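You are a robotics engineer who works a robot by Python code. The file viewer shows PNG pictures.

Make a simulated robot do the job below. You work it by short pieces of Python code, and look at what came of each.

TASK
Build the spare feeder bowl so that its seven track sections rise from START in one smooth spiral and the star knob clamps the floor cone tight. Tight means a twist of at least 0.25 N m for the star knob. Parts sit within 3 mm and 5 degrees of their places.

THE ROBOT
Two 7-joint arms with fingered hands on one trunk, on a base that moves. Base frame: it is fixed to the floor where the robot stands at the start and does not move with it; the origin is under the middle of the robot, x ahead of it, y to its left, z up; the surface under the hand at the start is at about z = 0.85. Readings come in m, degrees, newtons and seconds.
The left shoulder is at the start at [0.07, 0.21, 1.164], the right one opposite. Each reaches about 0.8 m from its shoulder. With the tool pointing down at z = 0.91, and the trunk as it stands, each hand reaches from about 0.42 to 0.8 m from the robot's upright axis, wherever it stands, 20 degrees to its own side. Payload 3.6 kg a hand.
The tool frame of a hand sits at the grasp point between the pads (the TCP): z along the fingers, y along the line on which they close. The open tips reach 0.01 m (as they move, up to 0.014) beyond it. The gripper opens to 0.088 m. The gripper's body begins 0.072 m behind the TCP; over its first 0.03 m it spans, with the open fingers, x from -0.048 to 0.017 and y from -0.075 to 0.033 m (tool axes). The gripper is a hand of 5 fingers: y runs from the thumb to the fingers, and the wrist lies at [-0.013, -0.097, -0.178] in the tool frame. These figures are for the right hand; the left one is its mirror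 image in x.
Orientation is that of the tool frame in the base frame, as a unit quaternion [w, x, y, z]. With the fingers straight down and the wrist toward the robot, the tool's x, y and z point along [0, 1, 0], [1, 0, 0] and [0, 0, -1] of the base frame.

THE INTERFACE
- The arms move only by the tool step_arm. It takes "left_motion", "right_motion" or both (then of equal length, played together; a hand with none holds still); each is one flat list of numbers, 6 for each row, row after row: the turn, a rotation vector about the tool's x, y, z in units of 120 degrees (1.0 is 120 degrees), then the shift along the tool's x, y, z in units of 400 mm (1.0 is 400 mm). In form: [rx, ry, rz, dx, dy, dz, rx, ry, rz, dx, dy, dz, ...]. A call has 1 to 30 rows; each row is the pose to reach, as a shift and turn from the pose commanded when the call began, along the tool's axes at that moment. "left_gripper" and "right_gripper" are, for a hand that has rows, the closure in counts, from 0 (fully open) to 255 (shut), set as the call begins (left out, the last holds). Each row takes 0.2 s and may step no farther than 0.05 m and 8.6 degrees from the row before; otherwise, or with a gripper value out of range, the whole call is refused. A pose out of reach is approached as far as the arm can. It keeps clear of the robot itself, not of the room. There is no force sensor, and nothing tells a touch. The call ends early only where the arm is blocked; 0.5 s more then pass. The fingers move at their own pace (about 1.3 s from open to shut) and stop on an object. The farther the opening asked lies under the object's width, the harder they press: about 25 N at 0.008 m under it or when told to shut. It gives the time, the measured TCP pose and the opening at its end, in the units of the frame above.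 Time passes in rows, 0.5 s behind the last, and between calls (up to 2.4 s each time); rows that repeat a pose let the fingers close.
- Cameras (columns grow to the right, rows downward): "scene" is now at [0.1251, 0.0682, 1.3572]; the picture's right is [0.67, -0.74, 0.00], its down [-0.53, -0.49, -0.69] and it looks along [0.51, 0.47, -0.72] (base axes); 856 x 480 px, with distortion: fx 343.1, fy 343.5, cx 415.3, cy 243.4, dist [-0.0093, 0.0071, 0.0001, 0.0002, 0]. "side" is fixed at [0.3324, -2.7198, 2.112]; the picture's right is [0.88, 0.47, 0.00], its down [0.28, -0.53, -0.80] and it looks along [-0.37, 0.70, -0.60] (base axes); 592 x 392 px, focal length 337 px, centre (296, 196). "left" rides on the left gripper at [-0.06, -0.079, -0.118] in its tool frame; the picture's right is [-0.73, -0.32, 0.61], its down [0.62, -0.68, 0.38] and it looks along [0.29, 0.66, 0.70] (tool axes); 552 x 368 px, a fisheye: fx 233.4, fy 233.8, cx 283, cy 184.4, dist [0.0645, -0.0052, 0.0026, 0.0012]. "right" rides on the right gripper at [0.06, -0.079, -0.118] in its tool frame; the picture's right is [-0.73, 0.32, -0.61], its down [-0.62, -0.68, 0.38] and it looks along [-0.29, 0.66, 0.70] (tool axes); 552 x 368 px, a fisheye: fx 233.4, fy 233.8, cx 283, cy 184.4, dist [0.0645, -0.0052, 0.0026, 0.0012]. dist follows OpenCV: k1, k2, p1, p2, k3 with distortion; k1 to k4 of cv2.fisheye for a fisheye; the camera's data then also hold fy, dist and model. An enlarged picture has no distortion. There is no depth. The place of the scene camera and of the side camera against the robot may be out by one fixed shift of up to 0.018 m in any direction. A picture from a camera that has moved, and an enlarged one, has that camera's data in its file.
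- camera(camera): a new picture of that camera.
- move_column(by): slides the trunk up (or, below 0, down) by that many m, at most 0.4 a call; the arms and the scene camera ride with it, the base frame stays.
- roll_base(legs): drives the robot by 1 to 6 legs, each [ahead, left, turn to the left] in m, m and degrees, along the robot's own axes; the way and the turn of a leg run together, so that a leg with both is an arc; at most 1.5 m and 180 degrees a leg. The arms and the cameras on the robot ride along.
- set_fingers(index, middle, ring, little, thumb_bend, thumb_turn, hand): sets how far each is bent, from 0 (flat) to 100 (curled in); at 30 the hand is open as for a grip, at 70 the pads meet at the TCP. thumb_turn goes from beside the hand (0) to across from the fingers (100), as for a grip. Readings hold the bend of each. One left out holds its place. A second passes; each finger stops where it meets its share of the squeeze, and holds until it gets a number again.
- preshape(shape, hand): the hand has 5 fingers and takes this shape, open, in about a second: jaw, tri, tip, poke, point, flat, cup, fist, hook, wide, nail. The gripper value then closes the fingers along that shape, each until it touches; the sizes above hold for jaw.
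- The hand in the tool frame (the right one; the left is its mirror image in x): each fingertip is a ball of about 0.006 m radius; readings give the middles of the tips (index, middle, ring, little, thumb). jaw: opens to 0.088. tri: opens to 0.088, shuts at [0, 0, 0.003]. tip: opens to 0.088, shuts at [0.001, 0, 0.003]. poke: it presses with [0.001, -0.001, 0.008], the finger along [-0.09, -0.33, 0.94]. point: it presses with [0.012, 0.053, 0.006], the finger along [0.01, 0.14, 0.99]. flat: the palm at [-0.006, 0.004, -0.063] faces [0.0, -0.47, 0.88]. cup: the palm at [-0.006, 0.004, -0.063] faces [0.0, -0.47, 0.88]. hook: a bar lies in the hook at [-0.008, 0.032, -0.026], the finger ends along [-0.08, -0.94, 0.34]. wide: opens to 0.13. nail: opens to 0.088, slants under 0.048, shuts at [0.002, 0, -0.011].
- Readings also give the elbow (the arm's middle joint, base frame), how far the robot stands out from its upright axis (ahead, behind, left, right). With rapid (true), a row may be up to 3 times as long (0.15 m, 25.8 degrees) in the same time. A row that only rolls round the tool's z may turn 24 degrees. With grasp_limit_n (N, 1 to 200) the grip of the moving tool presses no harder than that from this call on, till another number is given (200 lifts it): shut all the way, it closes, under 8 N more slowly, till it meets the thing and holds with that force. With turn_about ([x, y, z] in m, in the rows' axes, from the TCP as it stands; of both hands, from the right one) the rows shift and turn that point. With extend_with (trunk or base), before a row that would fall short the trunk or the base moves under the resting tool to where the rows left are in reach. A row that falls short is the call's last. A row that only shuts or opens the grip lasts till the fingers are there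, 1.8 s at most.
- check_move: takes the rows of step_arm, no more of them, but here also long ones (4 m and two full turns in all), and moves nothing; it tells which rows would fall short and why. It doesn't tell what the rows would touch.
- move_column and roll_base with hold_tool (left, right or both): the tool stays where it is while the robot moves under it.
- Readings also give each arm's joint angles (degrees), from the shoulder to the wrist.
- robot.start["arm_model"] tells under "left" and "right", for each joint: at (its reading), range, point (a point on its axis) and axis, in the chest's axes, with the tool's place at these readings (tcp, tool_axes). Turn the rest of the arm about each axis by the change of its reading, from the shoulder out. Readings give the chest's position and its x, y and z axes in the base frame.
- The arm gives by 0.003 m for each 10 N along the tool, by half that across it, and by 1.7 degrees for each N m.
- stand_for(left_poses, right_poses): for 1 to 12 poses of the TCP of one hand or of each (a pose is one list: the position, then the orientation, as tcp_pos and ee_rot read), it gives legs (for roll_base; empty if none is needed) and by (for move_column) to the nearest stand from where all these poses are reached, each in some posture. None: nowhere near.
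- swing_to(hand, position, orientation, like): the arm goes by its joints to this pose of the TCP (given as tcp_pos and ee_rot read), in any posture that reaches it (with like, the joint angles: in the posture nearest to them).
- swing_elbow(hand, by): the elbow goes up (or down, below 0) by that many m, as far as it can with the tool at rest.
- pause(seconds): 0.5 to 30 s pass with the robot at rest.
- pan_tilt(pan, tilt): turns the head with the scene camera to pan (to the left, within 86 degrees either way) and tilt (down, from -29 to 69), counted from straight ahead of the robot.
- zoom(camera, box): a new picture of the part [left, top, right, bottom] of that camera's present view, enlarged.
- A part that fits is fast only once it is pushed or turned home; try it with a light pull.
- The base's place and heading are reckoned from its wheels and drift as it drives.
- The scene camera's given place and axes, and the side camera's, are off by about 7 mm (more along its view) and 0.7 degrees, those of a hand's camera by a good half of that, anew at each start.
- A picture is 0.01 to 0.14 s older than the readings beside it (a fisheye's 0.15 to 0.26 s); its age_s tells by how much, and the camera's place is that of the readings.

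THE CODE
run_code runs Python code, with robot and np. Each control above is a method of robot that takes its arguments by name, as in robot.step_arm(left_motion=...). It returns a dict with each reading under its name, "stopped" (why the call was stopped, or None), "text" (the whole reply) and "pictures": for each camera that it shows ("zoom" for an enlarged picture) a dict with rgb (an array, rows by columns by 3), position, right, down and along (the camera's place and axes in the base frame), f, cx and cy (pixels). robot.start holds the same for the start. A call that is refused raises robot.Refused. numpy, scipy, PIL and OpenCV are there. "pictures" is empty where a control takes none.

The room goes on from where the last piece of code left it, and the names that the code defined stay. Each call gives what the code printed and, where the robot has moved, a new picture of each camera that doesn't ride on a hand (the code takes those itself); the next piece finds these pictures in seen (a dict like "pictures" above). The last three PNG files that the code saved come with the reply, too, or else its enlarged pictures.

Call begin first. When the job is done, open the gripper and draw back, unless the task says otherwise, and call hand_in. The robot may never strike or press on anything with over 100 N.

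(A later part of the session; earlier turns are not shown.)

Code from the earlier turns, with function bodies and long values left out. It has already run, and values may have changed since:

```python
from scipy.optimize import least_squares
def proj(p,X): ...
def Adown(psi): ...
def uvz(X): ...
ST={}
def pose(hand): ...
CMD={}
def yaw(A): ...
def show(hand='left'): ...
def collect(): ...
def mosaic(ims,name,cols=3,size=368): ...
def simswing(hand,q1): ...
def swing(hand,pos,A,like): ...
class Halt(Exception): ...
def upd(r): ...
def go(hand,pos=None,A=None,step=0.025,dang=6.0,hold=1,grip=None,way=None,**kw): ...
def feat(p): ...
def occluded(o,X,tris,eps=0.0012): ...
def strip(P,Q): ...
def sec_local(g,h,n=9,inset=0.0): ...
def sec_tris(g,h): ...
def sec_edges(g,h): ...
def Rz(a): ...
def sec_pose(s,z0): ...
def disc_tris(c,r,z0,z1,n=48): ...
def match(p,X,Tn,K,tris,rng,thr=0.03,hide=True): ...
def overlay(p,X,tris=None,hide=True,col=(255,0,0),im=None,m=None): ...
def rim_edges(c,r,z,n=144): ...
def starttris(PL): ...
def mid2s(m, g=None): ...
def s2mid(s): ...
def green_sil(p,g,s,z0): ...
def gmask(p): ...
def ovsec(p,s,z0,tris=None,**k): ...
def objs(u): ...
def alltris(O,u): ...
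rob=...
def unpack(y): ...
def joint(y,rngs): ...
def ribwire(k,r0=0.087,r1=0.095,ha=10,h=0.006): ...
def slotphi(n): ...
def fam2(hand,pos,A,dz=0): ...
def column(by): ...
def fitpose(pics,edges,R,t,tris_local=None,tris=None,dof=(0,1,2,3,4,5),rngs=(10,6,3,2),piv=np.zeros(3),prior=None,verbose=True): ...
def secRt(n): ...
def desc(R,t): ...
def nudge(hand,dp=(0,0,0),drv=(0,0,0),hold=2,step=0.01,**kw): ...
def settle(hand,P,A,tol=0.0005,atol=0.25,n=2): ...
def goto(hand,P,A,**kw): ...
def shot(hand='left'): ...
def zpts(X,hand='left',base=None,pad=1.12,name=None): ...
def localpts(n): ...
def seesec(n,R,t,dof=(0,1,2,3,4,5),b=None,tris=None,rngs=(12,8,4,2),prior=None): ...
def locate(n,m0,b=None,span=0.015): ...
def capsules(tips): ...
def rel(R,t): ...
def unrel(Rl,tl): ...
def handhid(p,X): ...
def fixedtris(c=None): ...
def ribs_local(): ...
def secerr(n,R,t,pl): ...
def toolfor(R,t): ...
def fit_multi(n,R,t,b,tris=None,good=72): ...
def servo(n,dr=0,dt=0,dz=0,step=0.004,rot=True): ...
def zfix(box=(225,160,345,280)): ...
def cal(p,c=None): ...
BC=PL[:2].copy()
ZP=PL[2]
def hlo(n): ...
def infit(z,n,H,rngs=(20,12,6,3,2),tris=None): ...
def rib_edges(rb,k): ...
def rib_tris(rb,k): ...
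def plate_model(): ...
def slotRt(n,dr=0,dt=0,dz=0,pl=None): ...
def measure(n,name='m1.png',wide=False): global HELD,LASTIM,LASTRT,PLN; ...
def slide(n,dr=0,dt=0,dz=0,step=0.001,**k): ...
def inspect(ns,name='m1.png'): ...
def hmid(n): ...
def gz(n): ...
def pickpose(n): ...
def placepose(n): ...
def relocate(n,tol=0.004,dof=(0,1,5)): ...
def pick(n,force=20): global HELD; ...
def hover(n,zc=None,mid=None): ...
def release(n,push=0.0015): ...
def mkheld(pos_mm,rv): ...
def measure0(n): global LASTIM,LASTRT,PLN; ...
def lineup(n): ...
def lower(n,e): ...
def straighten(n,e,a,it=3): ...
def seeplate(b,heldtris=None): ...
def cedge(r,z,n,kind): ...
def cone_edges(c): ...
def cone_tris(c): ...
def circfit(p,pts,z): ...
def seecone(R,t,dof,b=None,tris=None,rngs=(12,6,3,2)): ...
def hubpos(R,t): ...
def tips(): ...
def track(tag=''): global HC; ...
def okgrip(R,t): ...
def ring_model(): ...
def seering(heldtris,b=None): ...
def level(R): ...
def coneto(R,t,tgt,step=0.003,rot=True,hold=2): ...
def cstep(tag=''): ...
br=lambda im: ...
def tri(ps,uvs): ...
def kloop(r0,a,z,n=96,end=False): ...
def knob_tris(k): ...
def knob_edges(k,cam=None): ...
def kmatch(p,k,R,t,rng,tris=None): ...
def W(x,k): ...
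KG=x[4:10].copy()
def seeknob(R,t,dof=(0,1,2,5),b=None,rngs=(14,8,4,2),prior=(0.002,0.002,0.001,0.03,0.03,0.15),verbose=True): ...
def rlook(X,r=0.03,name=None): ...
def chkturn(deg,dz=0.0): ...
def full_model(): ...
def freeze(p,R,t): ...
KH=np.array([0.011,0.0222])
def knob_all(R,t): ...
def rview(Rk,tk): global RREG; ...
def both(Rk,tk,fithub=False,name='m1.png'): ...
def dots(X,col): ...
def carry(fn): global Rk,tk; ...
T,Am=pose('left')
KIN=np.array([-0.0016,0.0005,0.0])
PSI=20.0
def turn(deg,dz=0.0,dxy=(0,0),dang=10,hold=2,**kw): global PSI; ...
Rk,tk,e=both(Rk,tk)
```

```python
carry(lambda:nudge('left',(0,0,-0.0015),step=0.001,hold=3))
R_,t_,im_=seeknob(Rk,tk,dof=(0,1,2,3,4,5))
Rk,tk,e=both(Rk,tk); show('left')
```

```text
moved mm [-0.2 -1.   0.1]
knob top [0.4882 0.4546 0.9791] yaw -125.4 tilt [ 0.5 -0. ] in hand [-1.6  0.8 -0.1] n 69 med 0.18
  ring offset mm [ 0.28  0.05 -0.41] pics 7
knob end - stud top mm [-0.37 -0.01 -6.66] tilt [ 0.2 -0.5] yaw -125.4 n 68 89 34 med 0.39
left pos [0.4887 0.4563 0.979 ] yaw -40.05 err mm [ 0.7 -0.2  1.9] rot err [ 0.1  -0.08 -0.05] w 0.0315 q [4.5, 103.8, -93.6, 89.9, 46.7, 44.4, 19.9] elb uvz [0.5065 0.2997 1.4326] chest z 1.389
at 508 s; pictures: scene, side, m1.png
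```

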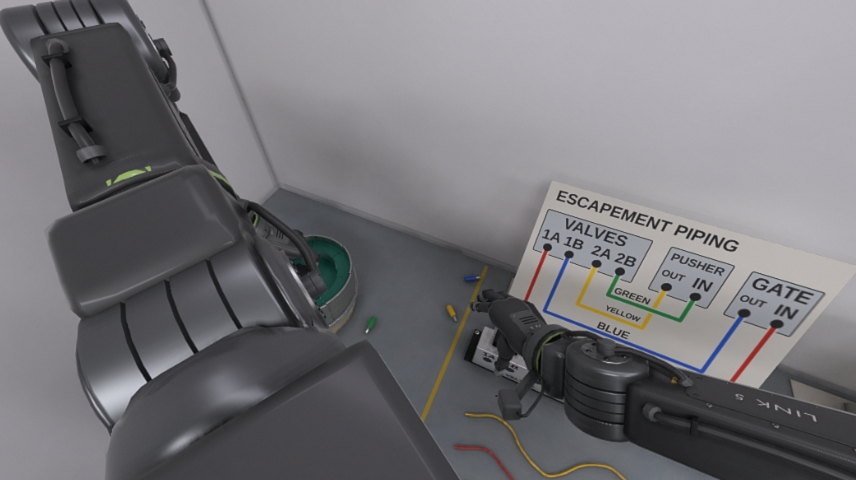

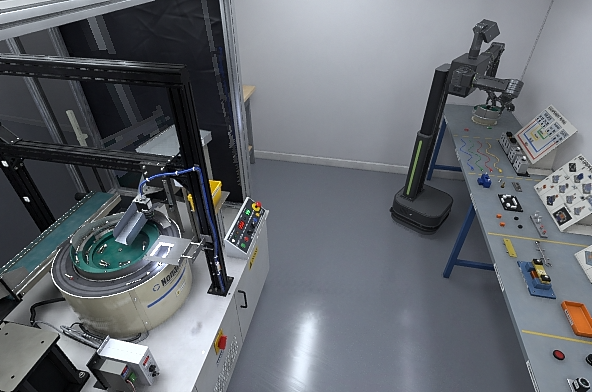

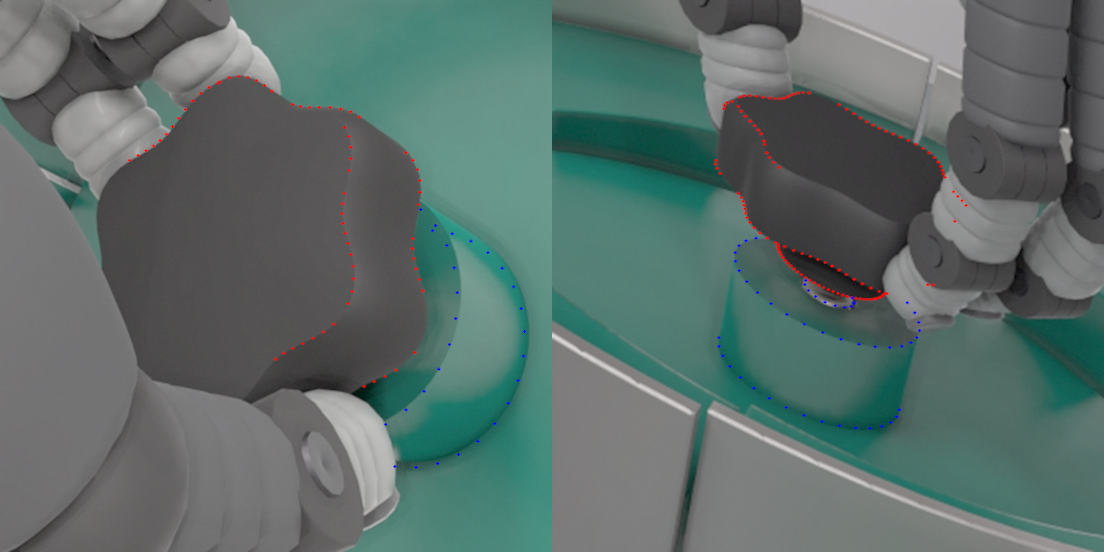

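```python
print(uvz(np.r_[BC,1.0]))
def look(name='m1.png'):
    global Rk,tk,e
    R_,t_,im_=seeknob(Rk,tk,dof=(0,1,2,3,4,5))
    try: Rk,tk,e=both(R_,t_,name=name)
    except Exception as ex: print('both failed',ex); Rk,tk=R_,t_
    show('left')
carry(lambda:turn(60,-0.0001,dang=8)); look('m1.png')
carry(lambda:turn(60,-0.0002,dang=8)); look('m2.png')
```

```text
[0.5981 0.2954 1.    ]
moved mm [ 1.5  1.1 -1.2]
knob top [0.4885 0.4565 0.9782] yaw 175.6 tilt [-0.1 -0.5] in hand [-1.5  1.2 -0.4] n 73 med 0.17
  ring offset mm [ 0.47  1.33 -0.75] pics 6
knob end - stud top mm [-0.03  0.82 -7.37] tilt [-0.  -0.5] yaw 175.7 n 72 55 16 med 0.34
left pos [0.4902 0.4574 0.9778] yaw -100.10 err mm [1.2 2.2 0.8] rot err [ 0.14 -0.21 -0.1 ] w 0.0316 q [-1.1, 98.3, -72.3, 76.5, -12.3, 60.1, 21.3] elb uvz [0.519  0.2979 1.4056] chest z 1.3894
moved mm [-1.5 -4.1  1.6]
knob top [0.4879 0.4543 0.9798] yaw 116.4 tilt [-0.5 -0.4] in hand [-1.3  0.4 -0.4] n 61 med 0.26
  ring offset mm [-0.09 -0.22  0.55] pics 7
knob end - stud top mm [-0.3  -0.18 -7.03] tilt [0.1 0.8] yaw 115.4 n 41 112 34 med 0.47
left pos [0.4887 0.4533 0.9794] yaw -160.05 err mm [ 0.4 -0.3  2.6] rot err [ 0.04 -0.08 -0.05] w 0.0316 q [-0.4, 96.0, -57.8, 86.4, -63.7, 69.3, 11.1] elb uvz [0.5255 0.2949 1.3953] chest z 1.3895
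at 514 s; pictures: scene, side, m1.png, m2.png
```

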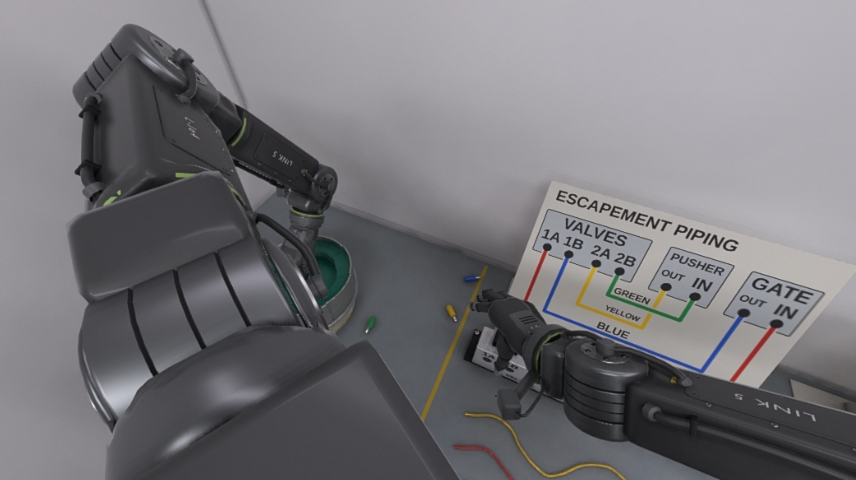

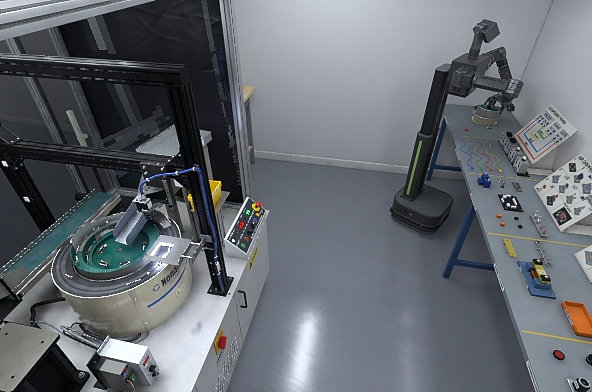

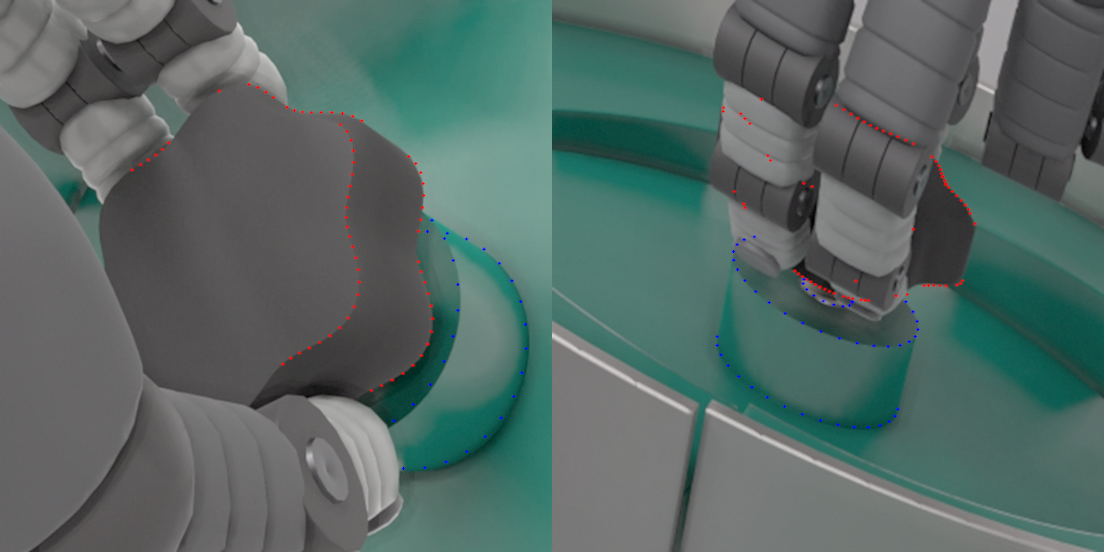

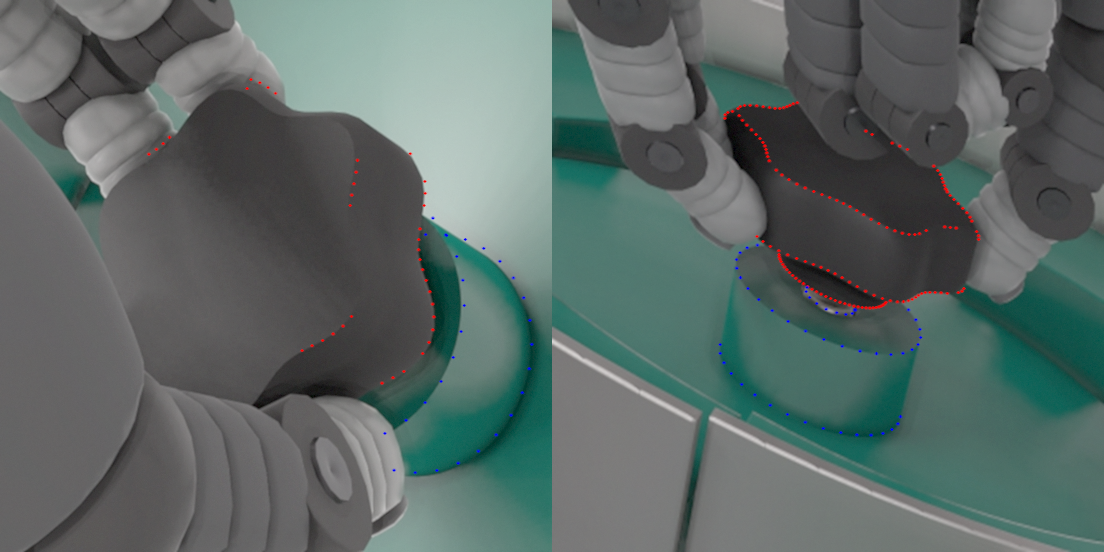

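```python
B2=np.array(BC)+[-0.0003,0.0]
def rknob(yaw0,z0,name=None,verbose=True):
    R0=Rz(np.radians(yaw0)); t0=np.r_[B2,z0]; qr=rview(R0,t0); E=knob_edges(KG); x=np.zeros(3)
    mk=lambda x:(R0@Rz(x[1]),t0+[x[2],0,x[0]])
    for rng in(10,6,3,2):
        R,t=mk(x); m2=kmatch(qr,KG,R,t,rng)
        def rs(x): R,t=mk(x); return ((proj(qr,E[0][m2[0]]@R.T+t)-m2[1])*m2[2]).sum(1)*m2[3]
        x=least_squares(lambda x:np.r_[rob(rs(x),max(1,rng/4))*0.5,x/[0.003,0.2,0.001]],x,x_scale=0.001).x
    R,t=mk(x); yw=yaw0+np.degrees(x[1])
    if verbose: print('R-cam: knob top z %.4f gap %.2f mm yaw %.1f dx %.2f n %d med %.2f'%(t[2],(t[2]-KH[1]-ZP-0.0386)*1000,yw,x[2]*1000,len(m2[0]),np.median(np.abs(rs(x)))))
    im=br(overlay(qr,E[0][m2[0]]@R.T+t))
    return yw,t[2],im
y_,z_,i0=rknob(115.4,0.9795)
carry(lambda:turn(60,-0.0002,dang=8)); show('left')
y_,z_,i1=rknob(y_-60,z_); R_,t_,i3=seeknob(Rk,tk,dof=(0,1,2,3,4,5))
carry(lambda:nudge('left',(0,0,0.004),step=0.001,hold=3)); show('left')
y_,z_,i2=rknob(y_,z_); R_,t_,i4=seeknob(R_,t_,dof=(0,1,2,3,4,5))
mosaic([i1,i2,i3,i4],'m1.png',2,552)
```

```text
R-cam: knob top z 0.9797 gap 4.96 mm yaw 115.1 dx 0.01 n 113 med 0.59
moved mm [-1.1  0.6 -0.9]
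left pos [0.4876 0.4539 0.9785] yaw 139.80 err mm [0.9 0.5 1.9] rot err [ 0.   -0.12 -0.2 ] w 0.032 q [0.4, 99.4, -61.0, 108.7, -109.2, 66.7, -1.5] elb uvz [0.5224 0.2946 1.4135] chest z 1.3873
R-cam: knob top z 0.9795 gap 4.77 mm yaw 58.1 dx -0.02 n 119 med 0.45
knob top [0.4884 0.4548 0.9788] yaw 58.2 tilt [-0.5  0.5] in hand [-1.2  0.  -0.2] n 71 med 0.19
moved mm [0.4 0.8 1.9]
left pos [0.488  0.4547 0.9804] yaw 139.90 err mm [ 1.3  1.3 -0.2] rot err [ 0.   -0.13 -0.1 ] w 0.0307 q [0.4, 99.8, -61.0, 109.2, -109.0, 66.7, -1.5] elb uvz [0.5227 0.2958 1.4156] chest z 1.3885
R-cam: knob top z 0.9796 gap 4.79 mm yaw 56.4 dx -0.01 n 121 med 0.55
knob top [0.4887 0.4557 0.9786] yaw 57.1 tilt [-0.7  0.2] in hand [-1.2  0.1  1.8] n 71 med 0.18
at 518 s; pictures: scene, side, m1.png
```

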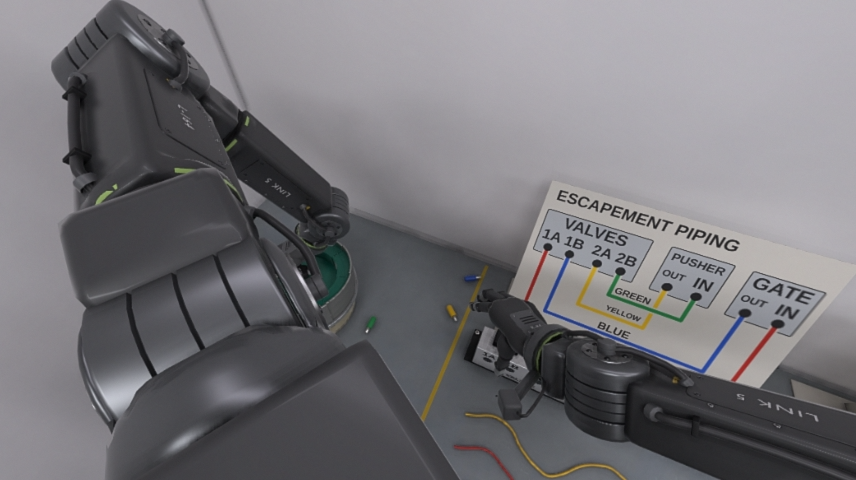

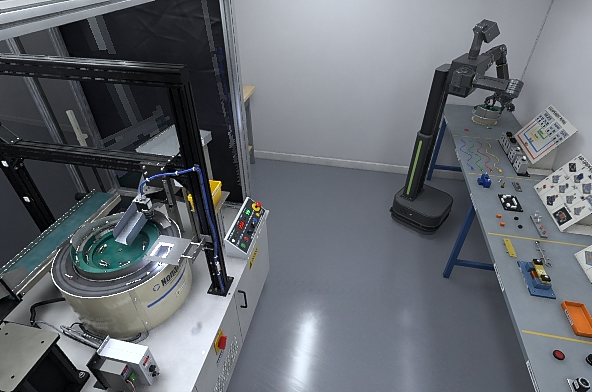

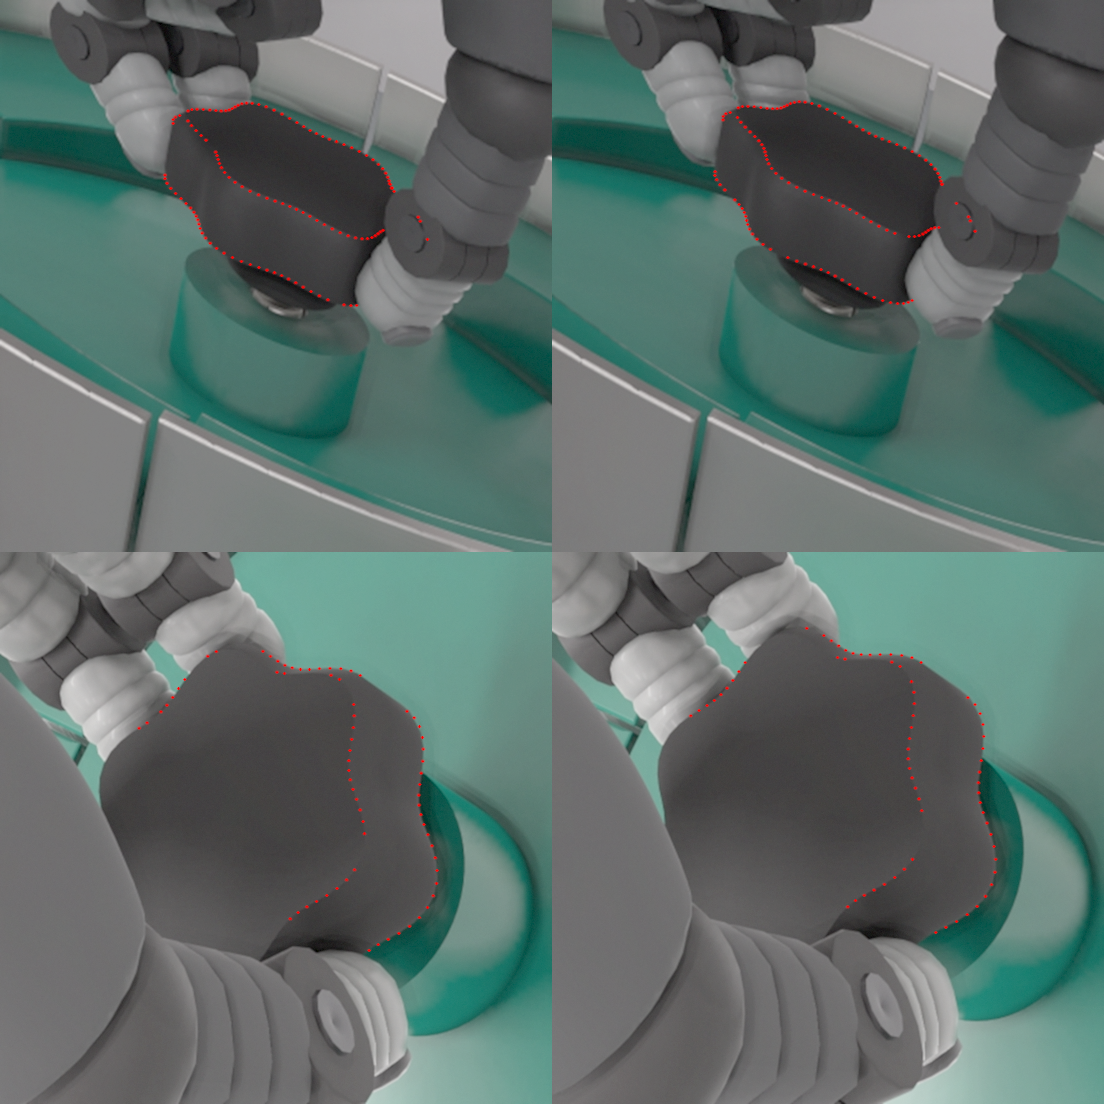

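```python
KC=np.array([0.4874,0.4546]); KIN=np.array([-0.0014,0.0005,0.0]); ZC=0.978
def arc(psi,z,dang=8,hold=2,**kw):
    global PSI,ZC
    n=max(1,int(np.ceil(abs(psi-PSI)/dang))); way=[]
    for i in range(1,n+1):
        f=i/n; A=Adown(PSI+(psi-PSI)*f); way.append((np.r_[KC,ZC+(z-ZC)*f]-A@KIN,A))
    r=go('left',way=way,step=0.02,dang=dang+0.5,hold=hold,**kw); PSI=psi; ZC=z; return r
def grip(c,hold=5,**kw): return go('left',hold=hold,grip=c,**kw)
print(PSI)
grip(95,4); show('left')
y_,z_,i1=rknob(y_,z_)
arc(PSI,ZC,hold=0)
arc(20,ZC); show('left')
y_,z_,i2=rknob(y_,z_)
R_,t_,i3=seeknob(Rz(np.radians(y_-120)),np.r_[0.4882,0.4552,z_-0.0008],dof=(0,1,2,5))
mosaic([i1,i2,i3],'m1.png',3,420)
```

```text
-220.0
left pos [0.4879 0.4546 0.9815] yaw 139.90 err mm [1.2 1.2 0.9] rot err [ 0.   -0.13 -0.1 ] w 0.0574 q [0.5, 100.1, -61.0, 109.4, -108.8, 66.7, -1.6] elb uvz [0.5231 0.2961 1.4179] chest z 1.3885
R-cam: knob top z 0.9795 gap 4.77 mm yaw 56.3 dx -0.03 n 131 med 0.36
left pos [0.486  0.4568 0.979 ] yaw 19.79 err mm [-0.5  1.1  1. ] rot err [ 0.25 -0.04 -0.21] w 0.0574 q [16.8, 107.8, -104.9, 112.9, 127.0, 38.2, -10.7] elb uvz [0.4865 0.3108 1.4512] chest z 1.3889
R-cam: knob top z 0.9795 gap 4.75 mm yaw 56.4 dx -0.01 n 118 med 0.28
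knob top [0.4874 0.4556 0.9779] yaw -62.0 tilt [0. 0.] in hand [-1.6  0.9  1.1] n 79 med 0.44
at 528 s; pictures: scene, side, m1.png
```

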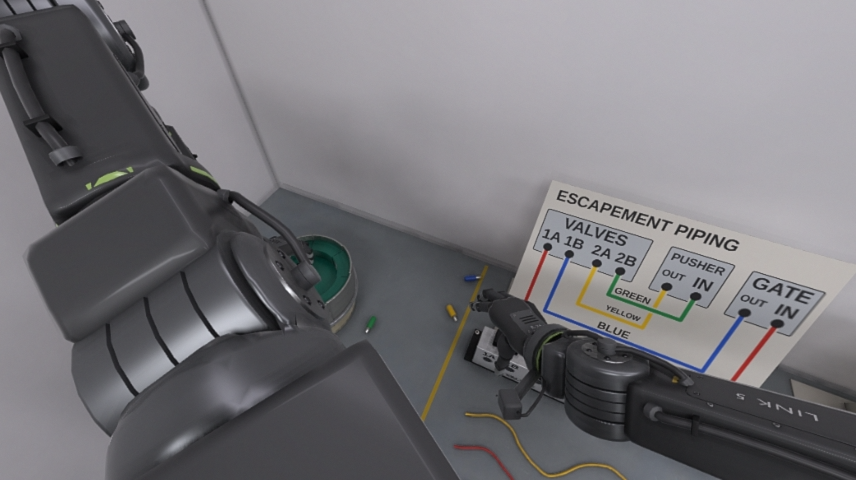

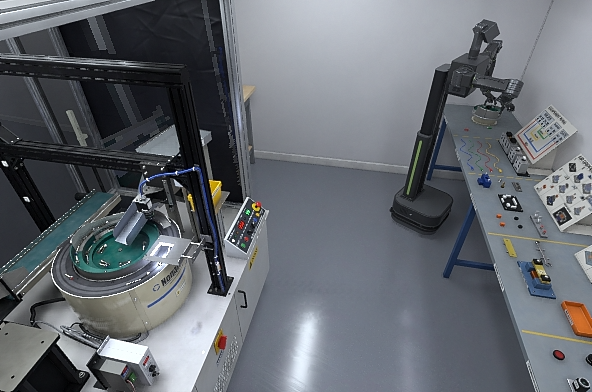

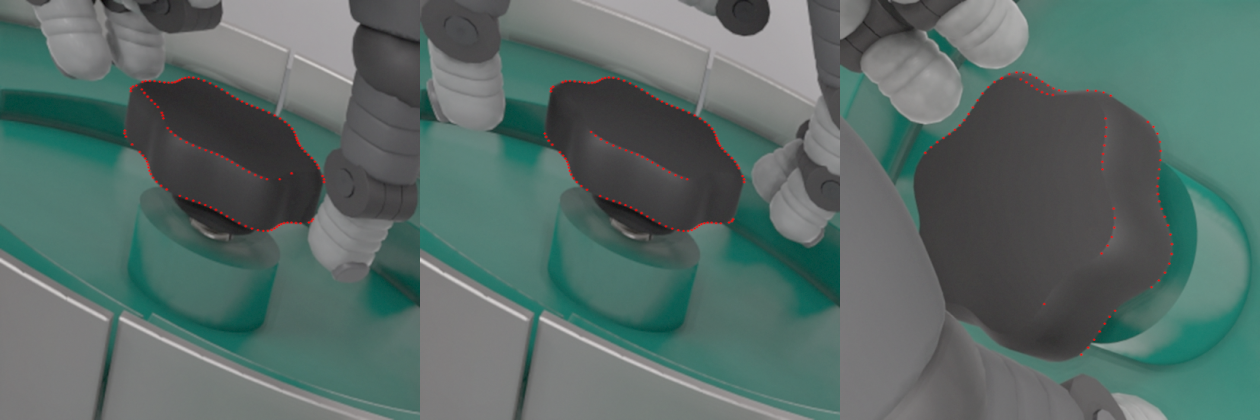

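```python
KY=y_; KZ=z_
def stroke(deg=240,pitch=0.00125,c=174,back=True):
    global KY,KZ
    grip(c,5); w0=ST
    arc(PSI-deg,ZC-pitch*deg/360); show('left')
    T,Am=pose('left'); R_,t_,i3=seeknob(Rz(np.radians(PSI-84)),T+Am@[-0.0014,0.0005,0.0008],dof=(0,1,2,5))
    print('grip angle %.1f'%((yaw(Am)-np.degrees(np.arctan2(R_[1,0],R_[0,0])))%360))
    grip(95,4)
    KY,KZ,i1=rknob(PSI-84,KZ-pitch*deg/360)
    if back: arc(PSI+deg,ZC)
    return [i1,i3]
ims=stroke(); mosaic(ims,'m1.png',2,480)
```

```text
left pos [0.4887 0.4535 0.9787] yaw 139.80 err mm [1.8 0.3 1.5] rot err [ 0.   0.  -0.2] w 0.0313 q [2.2, 99.0, -62.1, 107.9, -108.0, 67.4, -3.8] elb uvz [0.5247 0.2936 1.4089] chest z 1.3883
knob top [0.4891 0.4547 0.9781] yaw 58.4 tilt [0. 0.] in hand [-1.2  0.5  0.6] n 71 med 0.33
grip angle 81.4
R-cam: knob top z 0.9786 gap 3.86 mm yaw -302.3 dx -0.03 n 129 med 0.33
at 548 s; pictures: scene, side, m1.png
```

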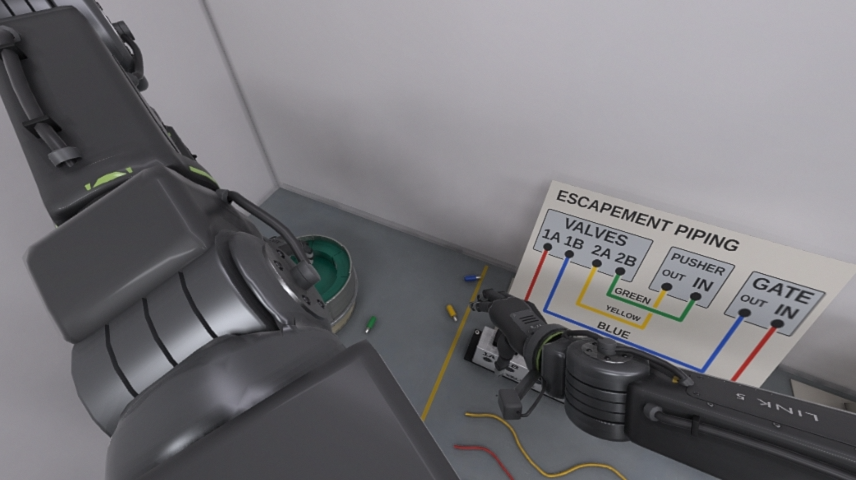

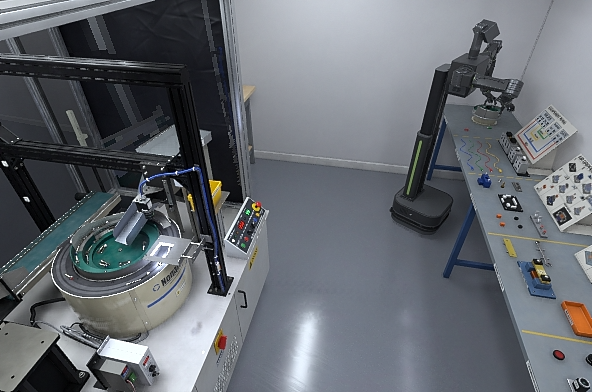

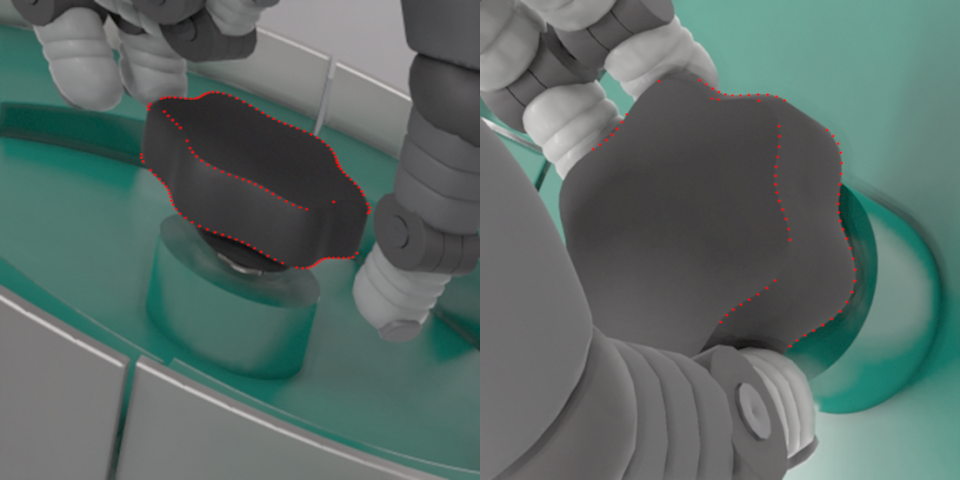

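```python
arc(25,ZC,hold=0)
ims=stroke(); print(PSI); ims+=stroke(); mosaic(ims,'m1.png',2,480)
```

```text
left pos [0.4864 0.4535 0.9782] yaw 144.77 err mm [-0.6  0.3  1.9] rot err [ 0.15 -0.05 -0.23] w 0.0311 q [0.4, 98.7, -59.9, 106.1, -103.8, 67.6, -2.6] elb uvz [0.525  0.2961 1.4124] chest z 1.3885
knob top [0.4871 0.455  0.9771] yaw 62.4 tilt [0. 0.] in hand [-1.7  0.3  1.1] n 65 med 0.23
grip angle 82.4
R-cam: knob top z 0.9778 gap 3.05 mm yaw -298.1 dx -0.02 n 123 med 0.37
25
left pos [0.4874 0.454  0.9759] yaw 144.77 err mm [0.4 0.8 0.4] rot err [-0.    0.26 -0.23] w 0.0313 q [5.5, 98.5, -64.0, 106.2, -104.1, 68.9, -3.1] elb uvz [0.5202 0.2976 1.4064] chest z 1.3855
knob top [0.488  0.455  0.9753] yaw 64.3 tilt [0. 0.] in hand [-1.2  0.1  0.6] n 60 med 0.21
grip angle 80.4
R-cam: knob top z 0.9770 gap 2.22 mm yaw -296.5 dx -0.02 n 127 med 0.44
at 588 s; pictures: scene, side, m1.png
```

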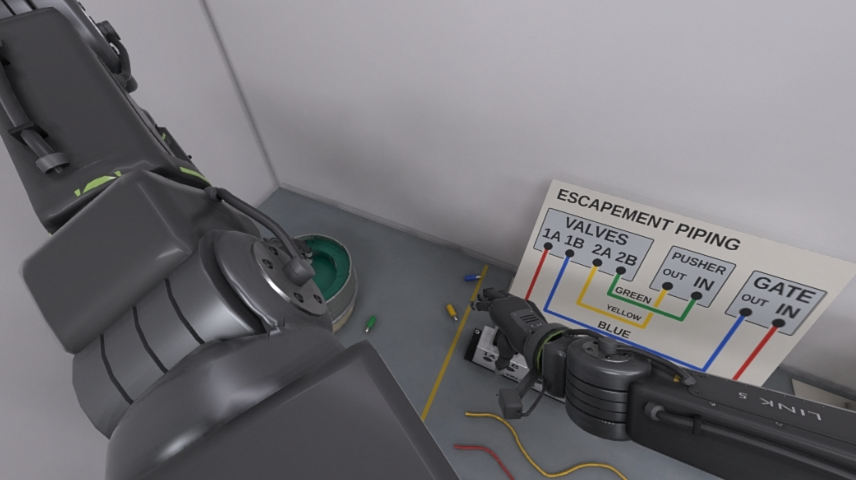

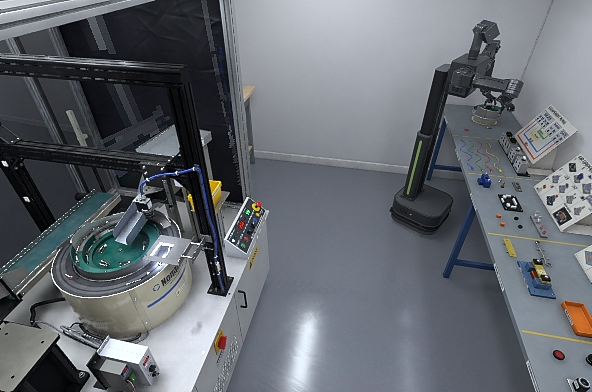

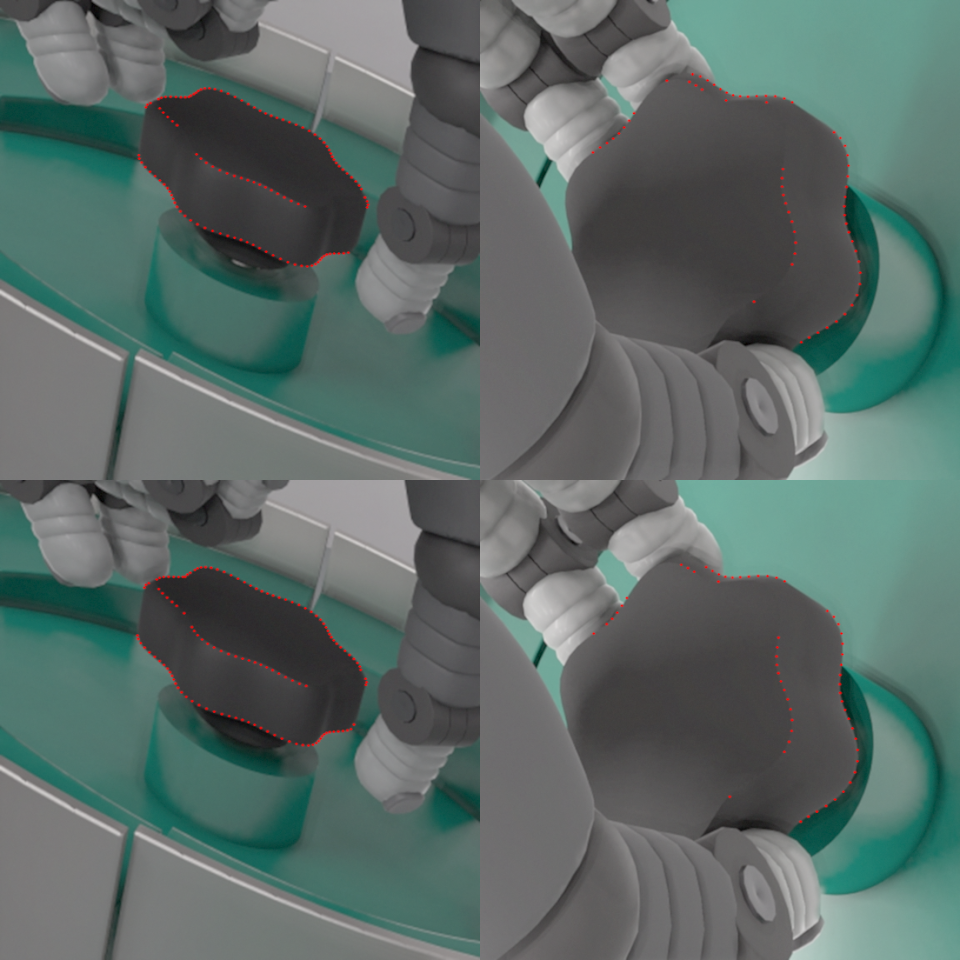

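```python
GA=84.0
def gripang(verbose=False):
    global GA
    T,Am=pose('left'); R_,t_,im=seeknob(Rz(np.radians(yaw(Am)-GA)),T+Am@[-0.0014,0.0004,0.0008],dof=(0,1,2,5),verbose=False)
    GA=(yaw(Am)-np.degrees(np.arctan2(R_[1,0],R_[0,0])))%360
    lag=(yaw(Am)-PSI+180)%360-180
    print('psi %.0f hand lag %.2f grip angle %.1f knob yaw %.1f in hand'%(PSI,lag,GA,(yaw(Am)-GA)%60),np.round(Am.T@(t_-T)*1000,1),'err',np.round((T-CMD['left'][0])*1000,1))
    return im
def finestroke(end=-215,step=30,c=174):
    global GA,KY,KZ
    GA=84; grip(c,5); gripang(); g0=GA
    while PSI>end+1:
        arc(PSI-step,ZC-0.00125*step/360); KZ-=0.00125*step/360; im=gripang()
        if GA<min(g0-7,76): print('STALL'); return False,im
    return True,im
arc(29,ZC,hold=0)
ok,im=finestroke(-211)
if ok: grip(95,4)
KY,KZ,i1=rknob(PSI-GA,KZ); mosaic([i1,im],'m1.png',2,520)
if ok: arc(PSI+240,ZC)
```

```text
psi 29 hand lag -0.08 grip angle 84.3 knob yaw 4.7 in hand [-1.3  1.   1.1] err [0.1 0.6 1.6]
psi -1 hand lag -0.13 grip angle 82.4 knob yaw 36.5 in hand [-1.4  0.7  1.1] err [ 0.9 -0.   2.6]
psi -31 hand lag -0.18 grip angle 82.5 knob yaw 6.4 in hand [-1.3  0.7  0.9] err [1.1 0.5 2. ]
psi -61 hand lag -0.18 grip angle 82.1 knob yaw 36.7 in hand [-1.7  0.7  0.8] err [2.2 0.5 0.9]
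psi -91 hand lag 0.08 grip angle 84.5 knob yaw 4.6 in hand [-1.3  0.5  0.7] err [2.3 0.4 1.3]
psi -121 hand lag -0.21 grip angle 81.6 knob yaw 37.2 in hand [-1.8  0.5  0.6] err [0.7 0.4 2.4]
psi -151 hand lag 0.17 grip angle 82.0 knob yaw 7.1 in hand [-1.6  0.5  0.9] err [ 1.3 -0.3  1.5]
psi -181 hand lag -0.21 grip angle 82.6 knob yaw 36.2 in hand [-1.4  0.2  1.1] err [2.6 0.5 1.8]
psi -211 hand lag 0.18 grip angle 82.7 knob yaw 6.4 in hand [-1.9  0.5  1.1] err [ 1.  -0.7  1.2]
R-cam: knob top z 0.9762 gap 1.39 mm yaw -294.5 dx -0.02 n 124 med 0.33
at 614 s; pictures: scene, side, m1.png
```

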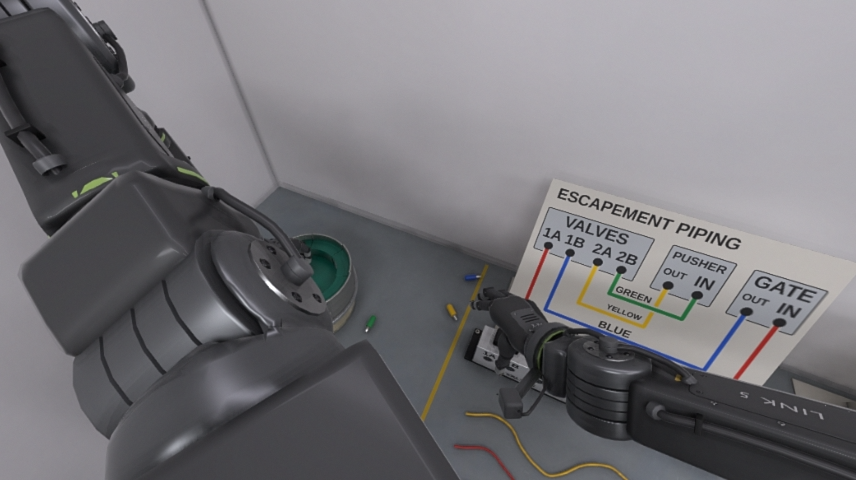

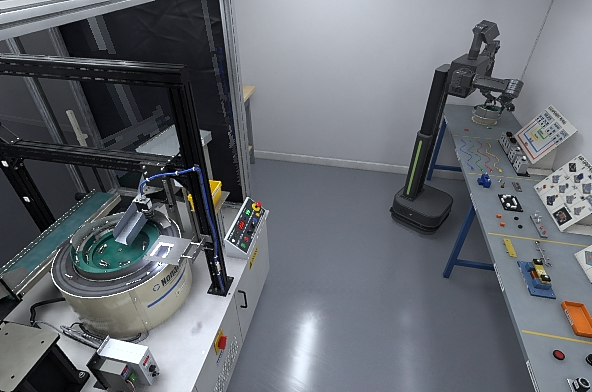

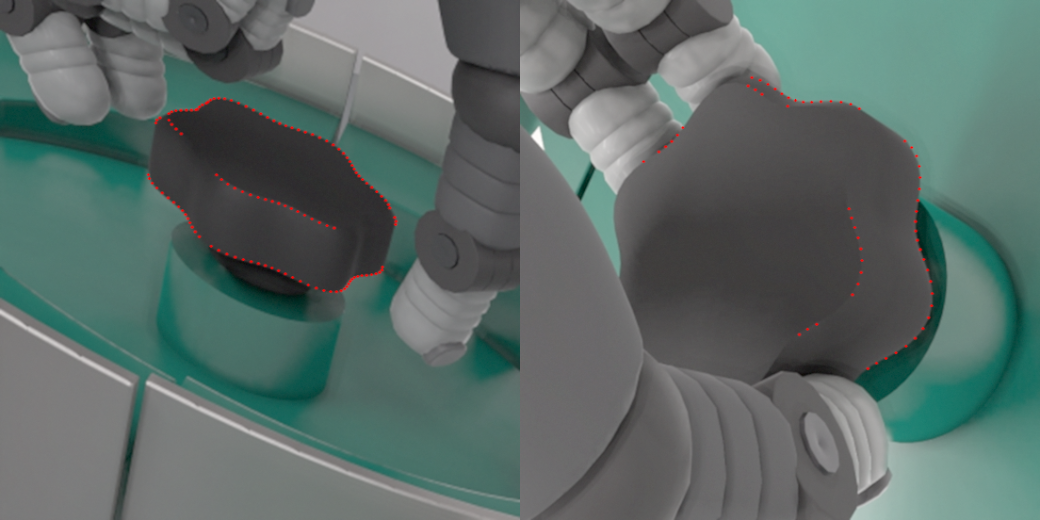

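```python
arc(31,ZC-0.0003,hold=0)
ok,im=finestroke(-209)
if ok: grip(95,4)
KY,KZ,i1=rknob(PSI-GA,KZ); mosaic([i1,im],'m1.png',2,520)
if ok: arc(PSI+240,ZC)
```

```text
psi 31 hand lag -0.18 grip angle 84.2 knob yaw 6.6 in hand [-1.9  0.5  1. ] err [0.8 2.1 1.7]
psi 1 hand lag 0.13 grip angle 83.7 knob yaw 37.4 in hand [-1.5  0.2  1.1] err [0.9 2.1 0.4]
psi -29 hand lag -0.07 grip angle 83.2 knob yaw 7.7 in hand [-1.8  0.5  1.1] err [1.2 1.6 2.1]
psi -59 hand lag -0.37 grip angle 82.0 knob yaw 38.7 in hand [-1.9  0.7  0.9] err [1.6 0.8 1.3]
psi -89 hand lag -0.20 grip angle 82.9 knob yaw 7.9 in hand [-1.5  0.4  0.6] err [0.9 1.  2.1]
psi -119 hand lag -0.18 grip angle 82.4 knob yaw 38.4 in hand [-1.4  0.5  0.6] err [1.5 0.1 1.6]
psi -149 hand lag -0.08 grip angle 82.9 knob yaw 8.0 in hand [-1.6  0.4  0.8] err [ 0.1 -0.8  2.1]
psi -179 hand lag -0.19 grip angle 81.6 knob yaw 39.2 in hand [-1.9  0.5  0.8] err [ 1.6 -0.5  2. ]
psi -209 hand lag -0.07 grip angle 82.0 knob yaw 8.9 in hand [-1.9  0.3  0.9] err [-0.5 -0.3  1.6]
R-cam: knob top z 0.9753 gap 0.56 mm yaw -291.9 dx -0.01 n 129 med 0.46
at 639 s; pictures: scene, side, m1.png
```

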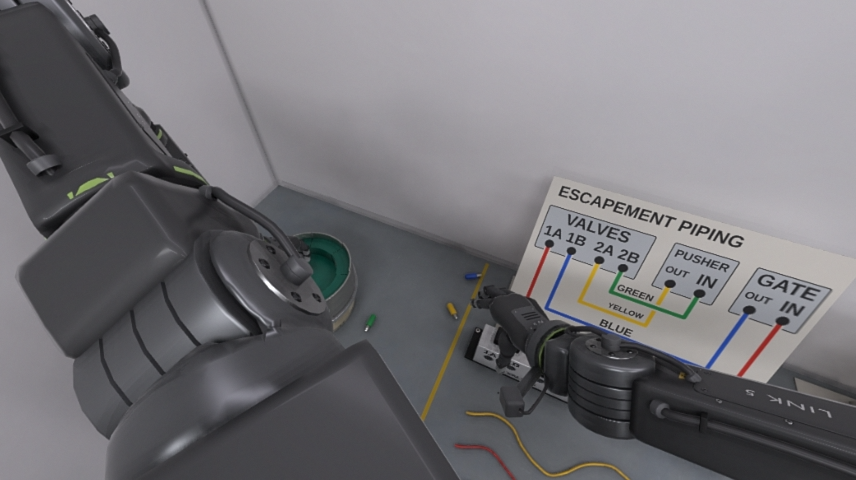

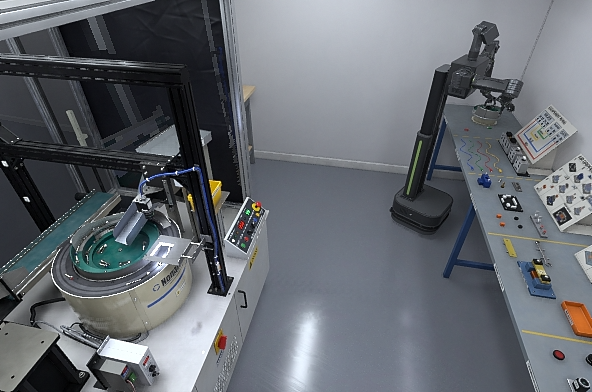

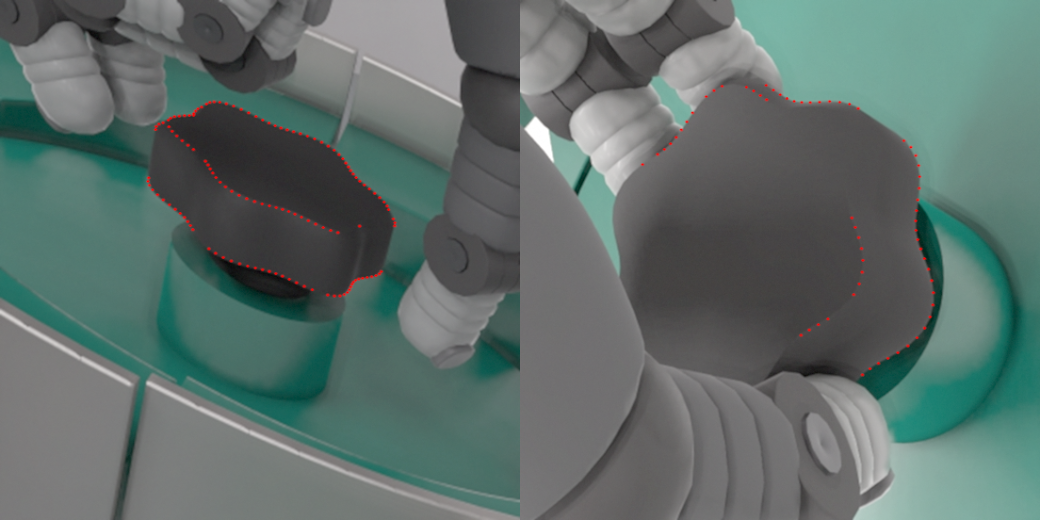

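```python
arc(33,ZC,hold=0)
ok,im=finestroke(-207,step=15)
if ok: grip(95,4)
KY,KZ,i1=rknob(PSI-GA,KZ); mosaic([i1,im],'m1.png',2,520)
if ok: arc(PSI+240,ZC)
```

```text
psi 33 hand lag -0.13 grip angle 83.8 knob yaw 9.1 in hand [-1.7  0.6  1.2] err [1.5 1.  1.3]
psi 18 hand lag -0.02 grip angle 81.2 knob yaw 56.8 in hand [-1.5  0.4  0.6] err [0.7 0.9 0.7]
psi 3 hand lag -0.25 grip angle 79.9 knob yaw 42.9 in hand [-1.8  0.3  0.7] err [1.  1.3 2.1]
psi -12 hand lag -0.18 grip angle 81.9 knob yaw 25.9 in hand [-1.8  0.3  0.7] err [1.4 1.1 1.7]
psi -27 hand lag 0.09 grip angle 79.7 knob yaw 13.4 in hand [-1.6  0.3  0.5] err [1.5 0.9 1.6]
psi -42 hand lag -0.10 grip angle 77.0 knob yaw 0.9 in hand [-1.9  0.3  0.6] err [2.2 0.  1.1]
psi -57 hand lag -0.01 grip angle 74.4 knob yaw 48.6 in hand [-1.8  0.6  0.7] err [ 2.1 -0.1  1.2]
STALL
R-cam: knob top z 0.9752 gap 0.43 mm yaw -131.8 dx 0.05 n 95 med 0.41
at 648 s; pictures: scene, side, m1.png
```

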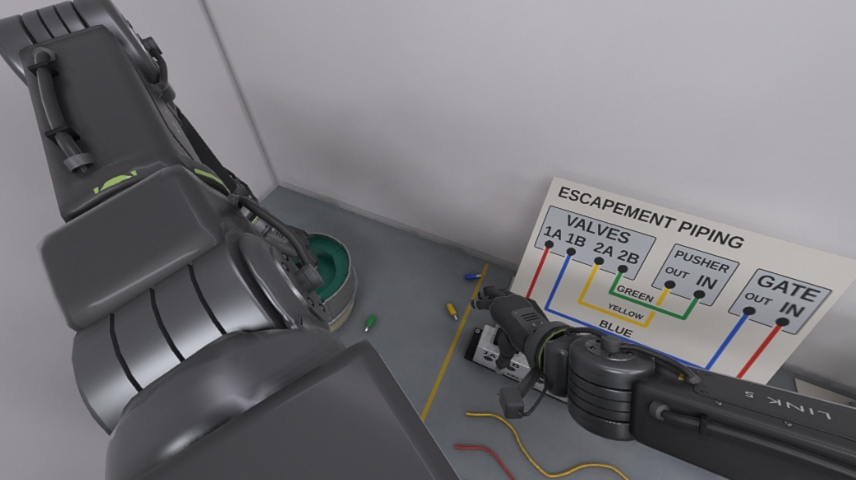

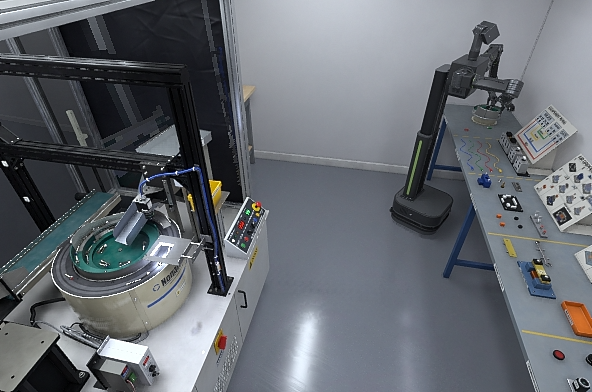

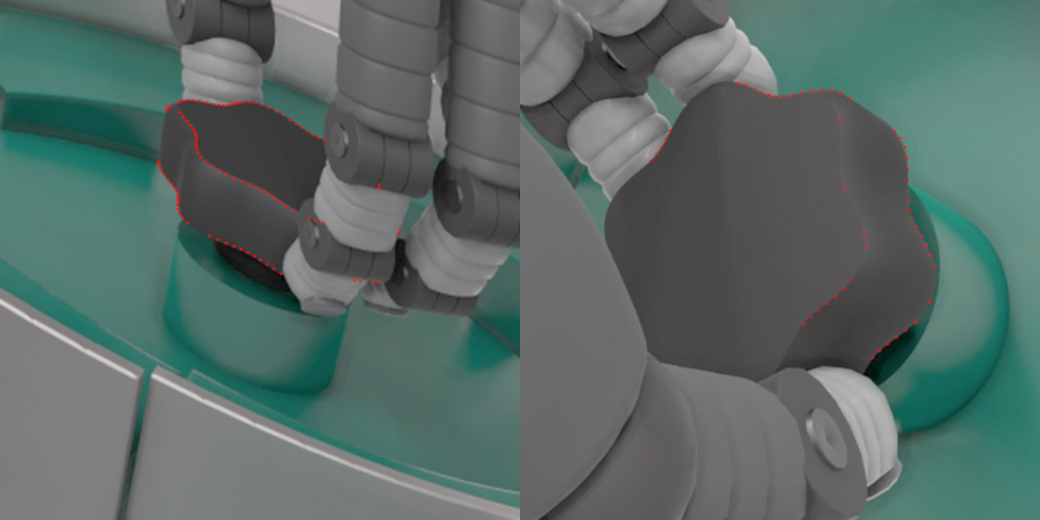

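```python
grip(200,5); show('left'); im=gripang(); ims=[im]
for k in range(4):
    arc(PSI-10,ZC,dang=4,hold=3); ims.append(gripang())
    if GA<62: break
show('left'); print({k:v for k,v in ST.items() if 'left' in k and ('bend' in k or 'finger' in k)})
KY,KZ,i1=rknob(PSI-GA,KZ); mosaic(ims+[i1],'m1.png',3,420)
```

```text
left pos [0.4907 0.4562 0.9752] yaw -57.01 err mm [2.4 0.4 2. ] rot err [-0.14  0.08 -0.01] w 0.026 q [12.9, 103.5, -96.3, 86.0, 26.4, 47.3, 23.0] elb uvz [0.4989 0.3048 1.4227] chest z 1.38
psi -57 hand lag -0.01 grip angle 77.1 knob yaw 45.9 in hand [-1.4  0.6  0.7] err [2.4 0.4 2. ]
psi -67 hand lag 0.18 grip angle 76.4 knob yaw 36.7 in hand [-2.1  0.6  0.6] err [1.9 0.2 1. ]
psi -77 hand lag 0.21 grip angle 71.9 knob yaw 31.3 in hand [-0.9  0.8  0.6] err [0.5 1.  1.5]
psi -87 hand lag 0.55 grip angle 69.9 knob yaw 23.7 in hand [-1.7  0.8  0.5] err [0.9 1.1 1.6]
psi -97 hand lag 0.46 grip angle 69.5 knob yaw 14.0 in hand [-2.1  0.8  0.5] err [2.6 0.8 2. ]
left pos [0.4915 0.4557 0.9752] yaw -96.54 err mm [2.6 0.8 2. ] rot err [ 0.22 -0.13  0.46] w 0.0261 q [9.2, 99.5, -82.1, 77.9, -10.2, 59.1, 21.5] elb uvz [0.5132 0.3023 1.4004] chest z 1.3797
{'left_bend': [55.0, 57.0, 100.0, 100.0, 55.0, 100.0], 'left_fingertips': [[-0.008, 0.0224, 0.0044], [0.0069, 0.0197, 0.003], [0.0209, -0.004, -0.0549], [0.0306, -0.0046, -0.0598], [-0.0006, -0.0229, 0.0021]]}
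R-cam: knob top z 0.9750 gap 0.21 mm yaw -166.3 dx -0.11 n 62 med 0.51
at 656 s; pictures: scene, side, m1.png
```

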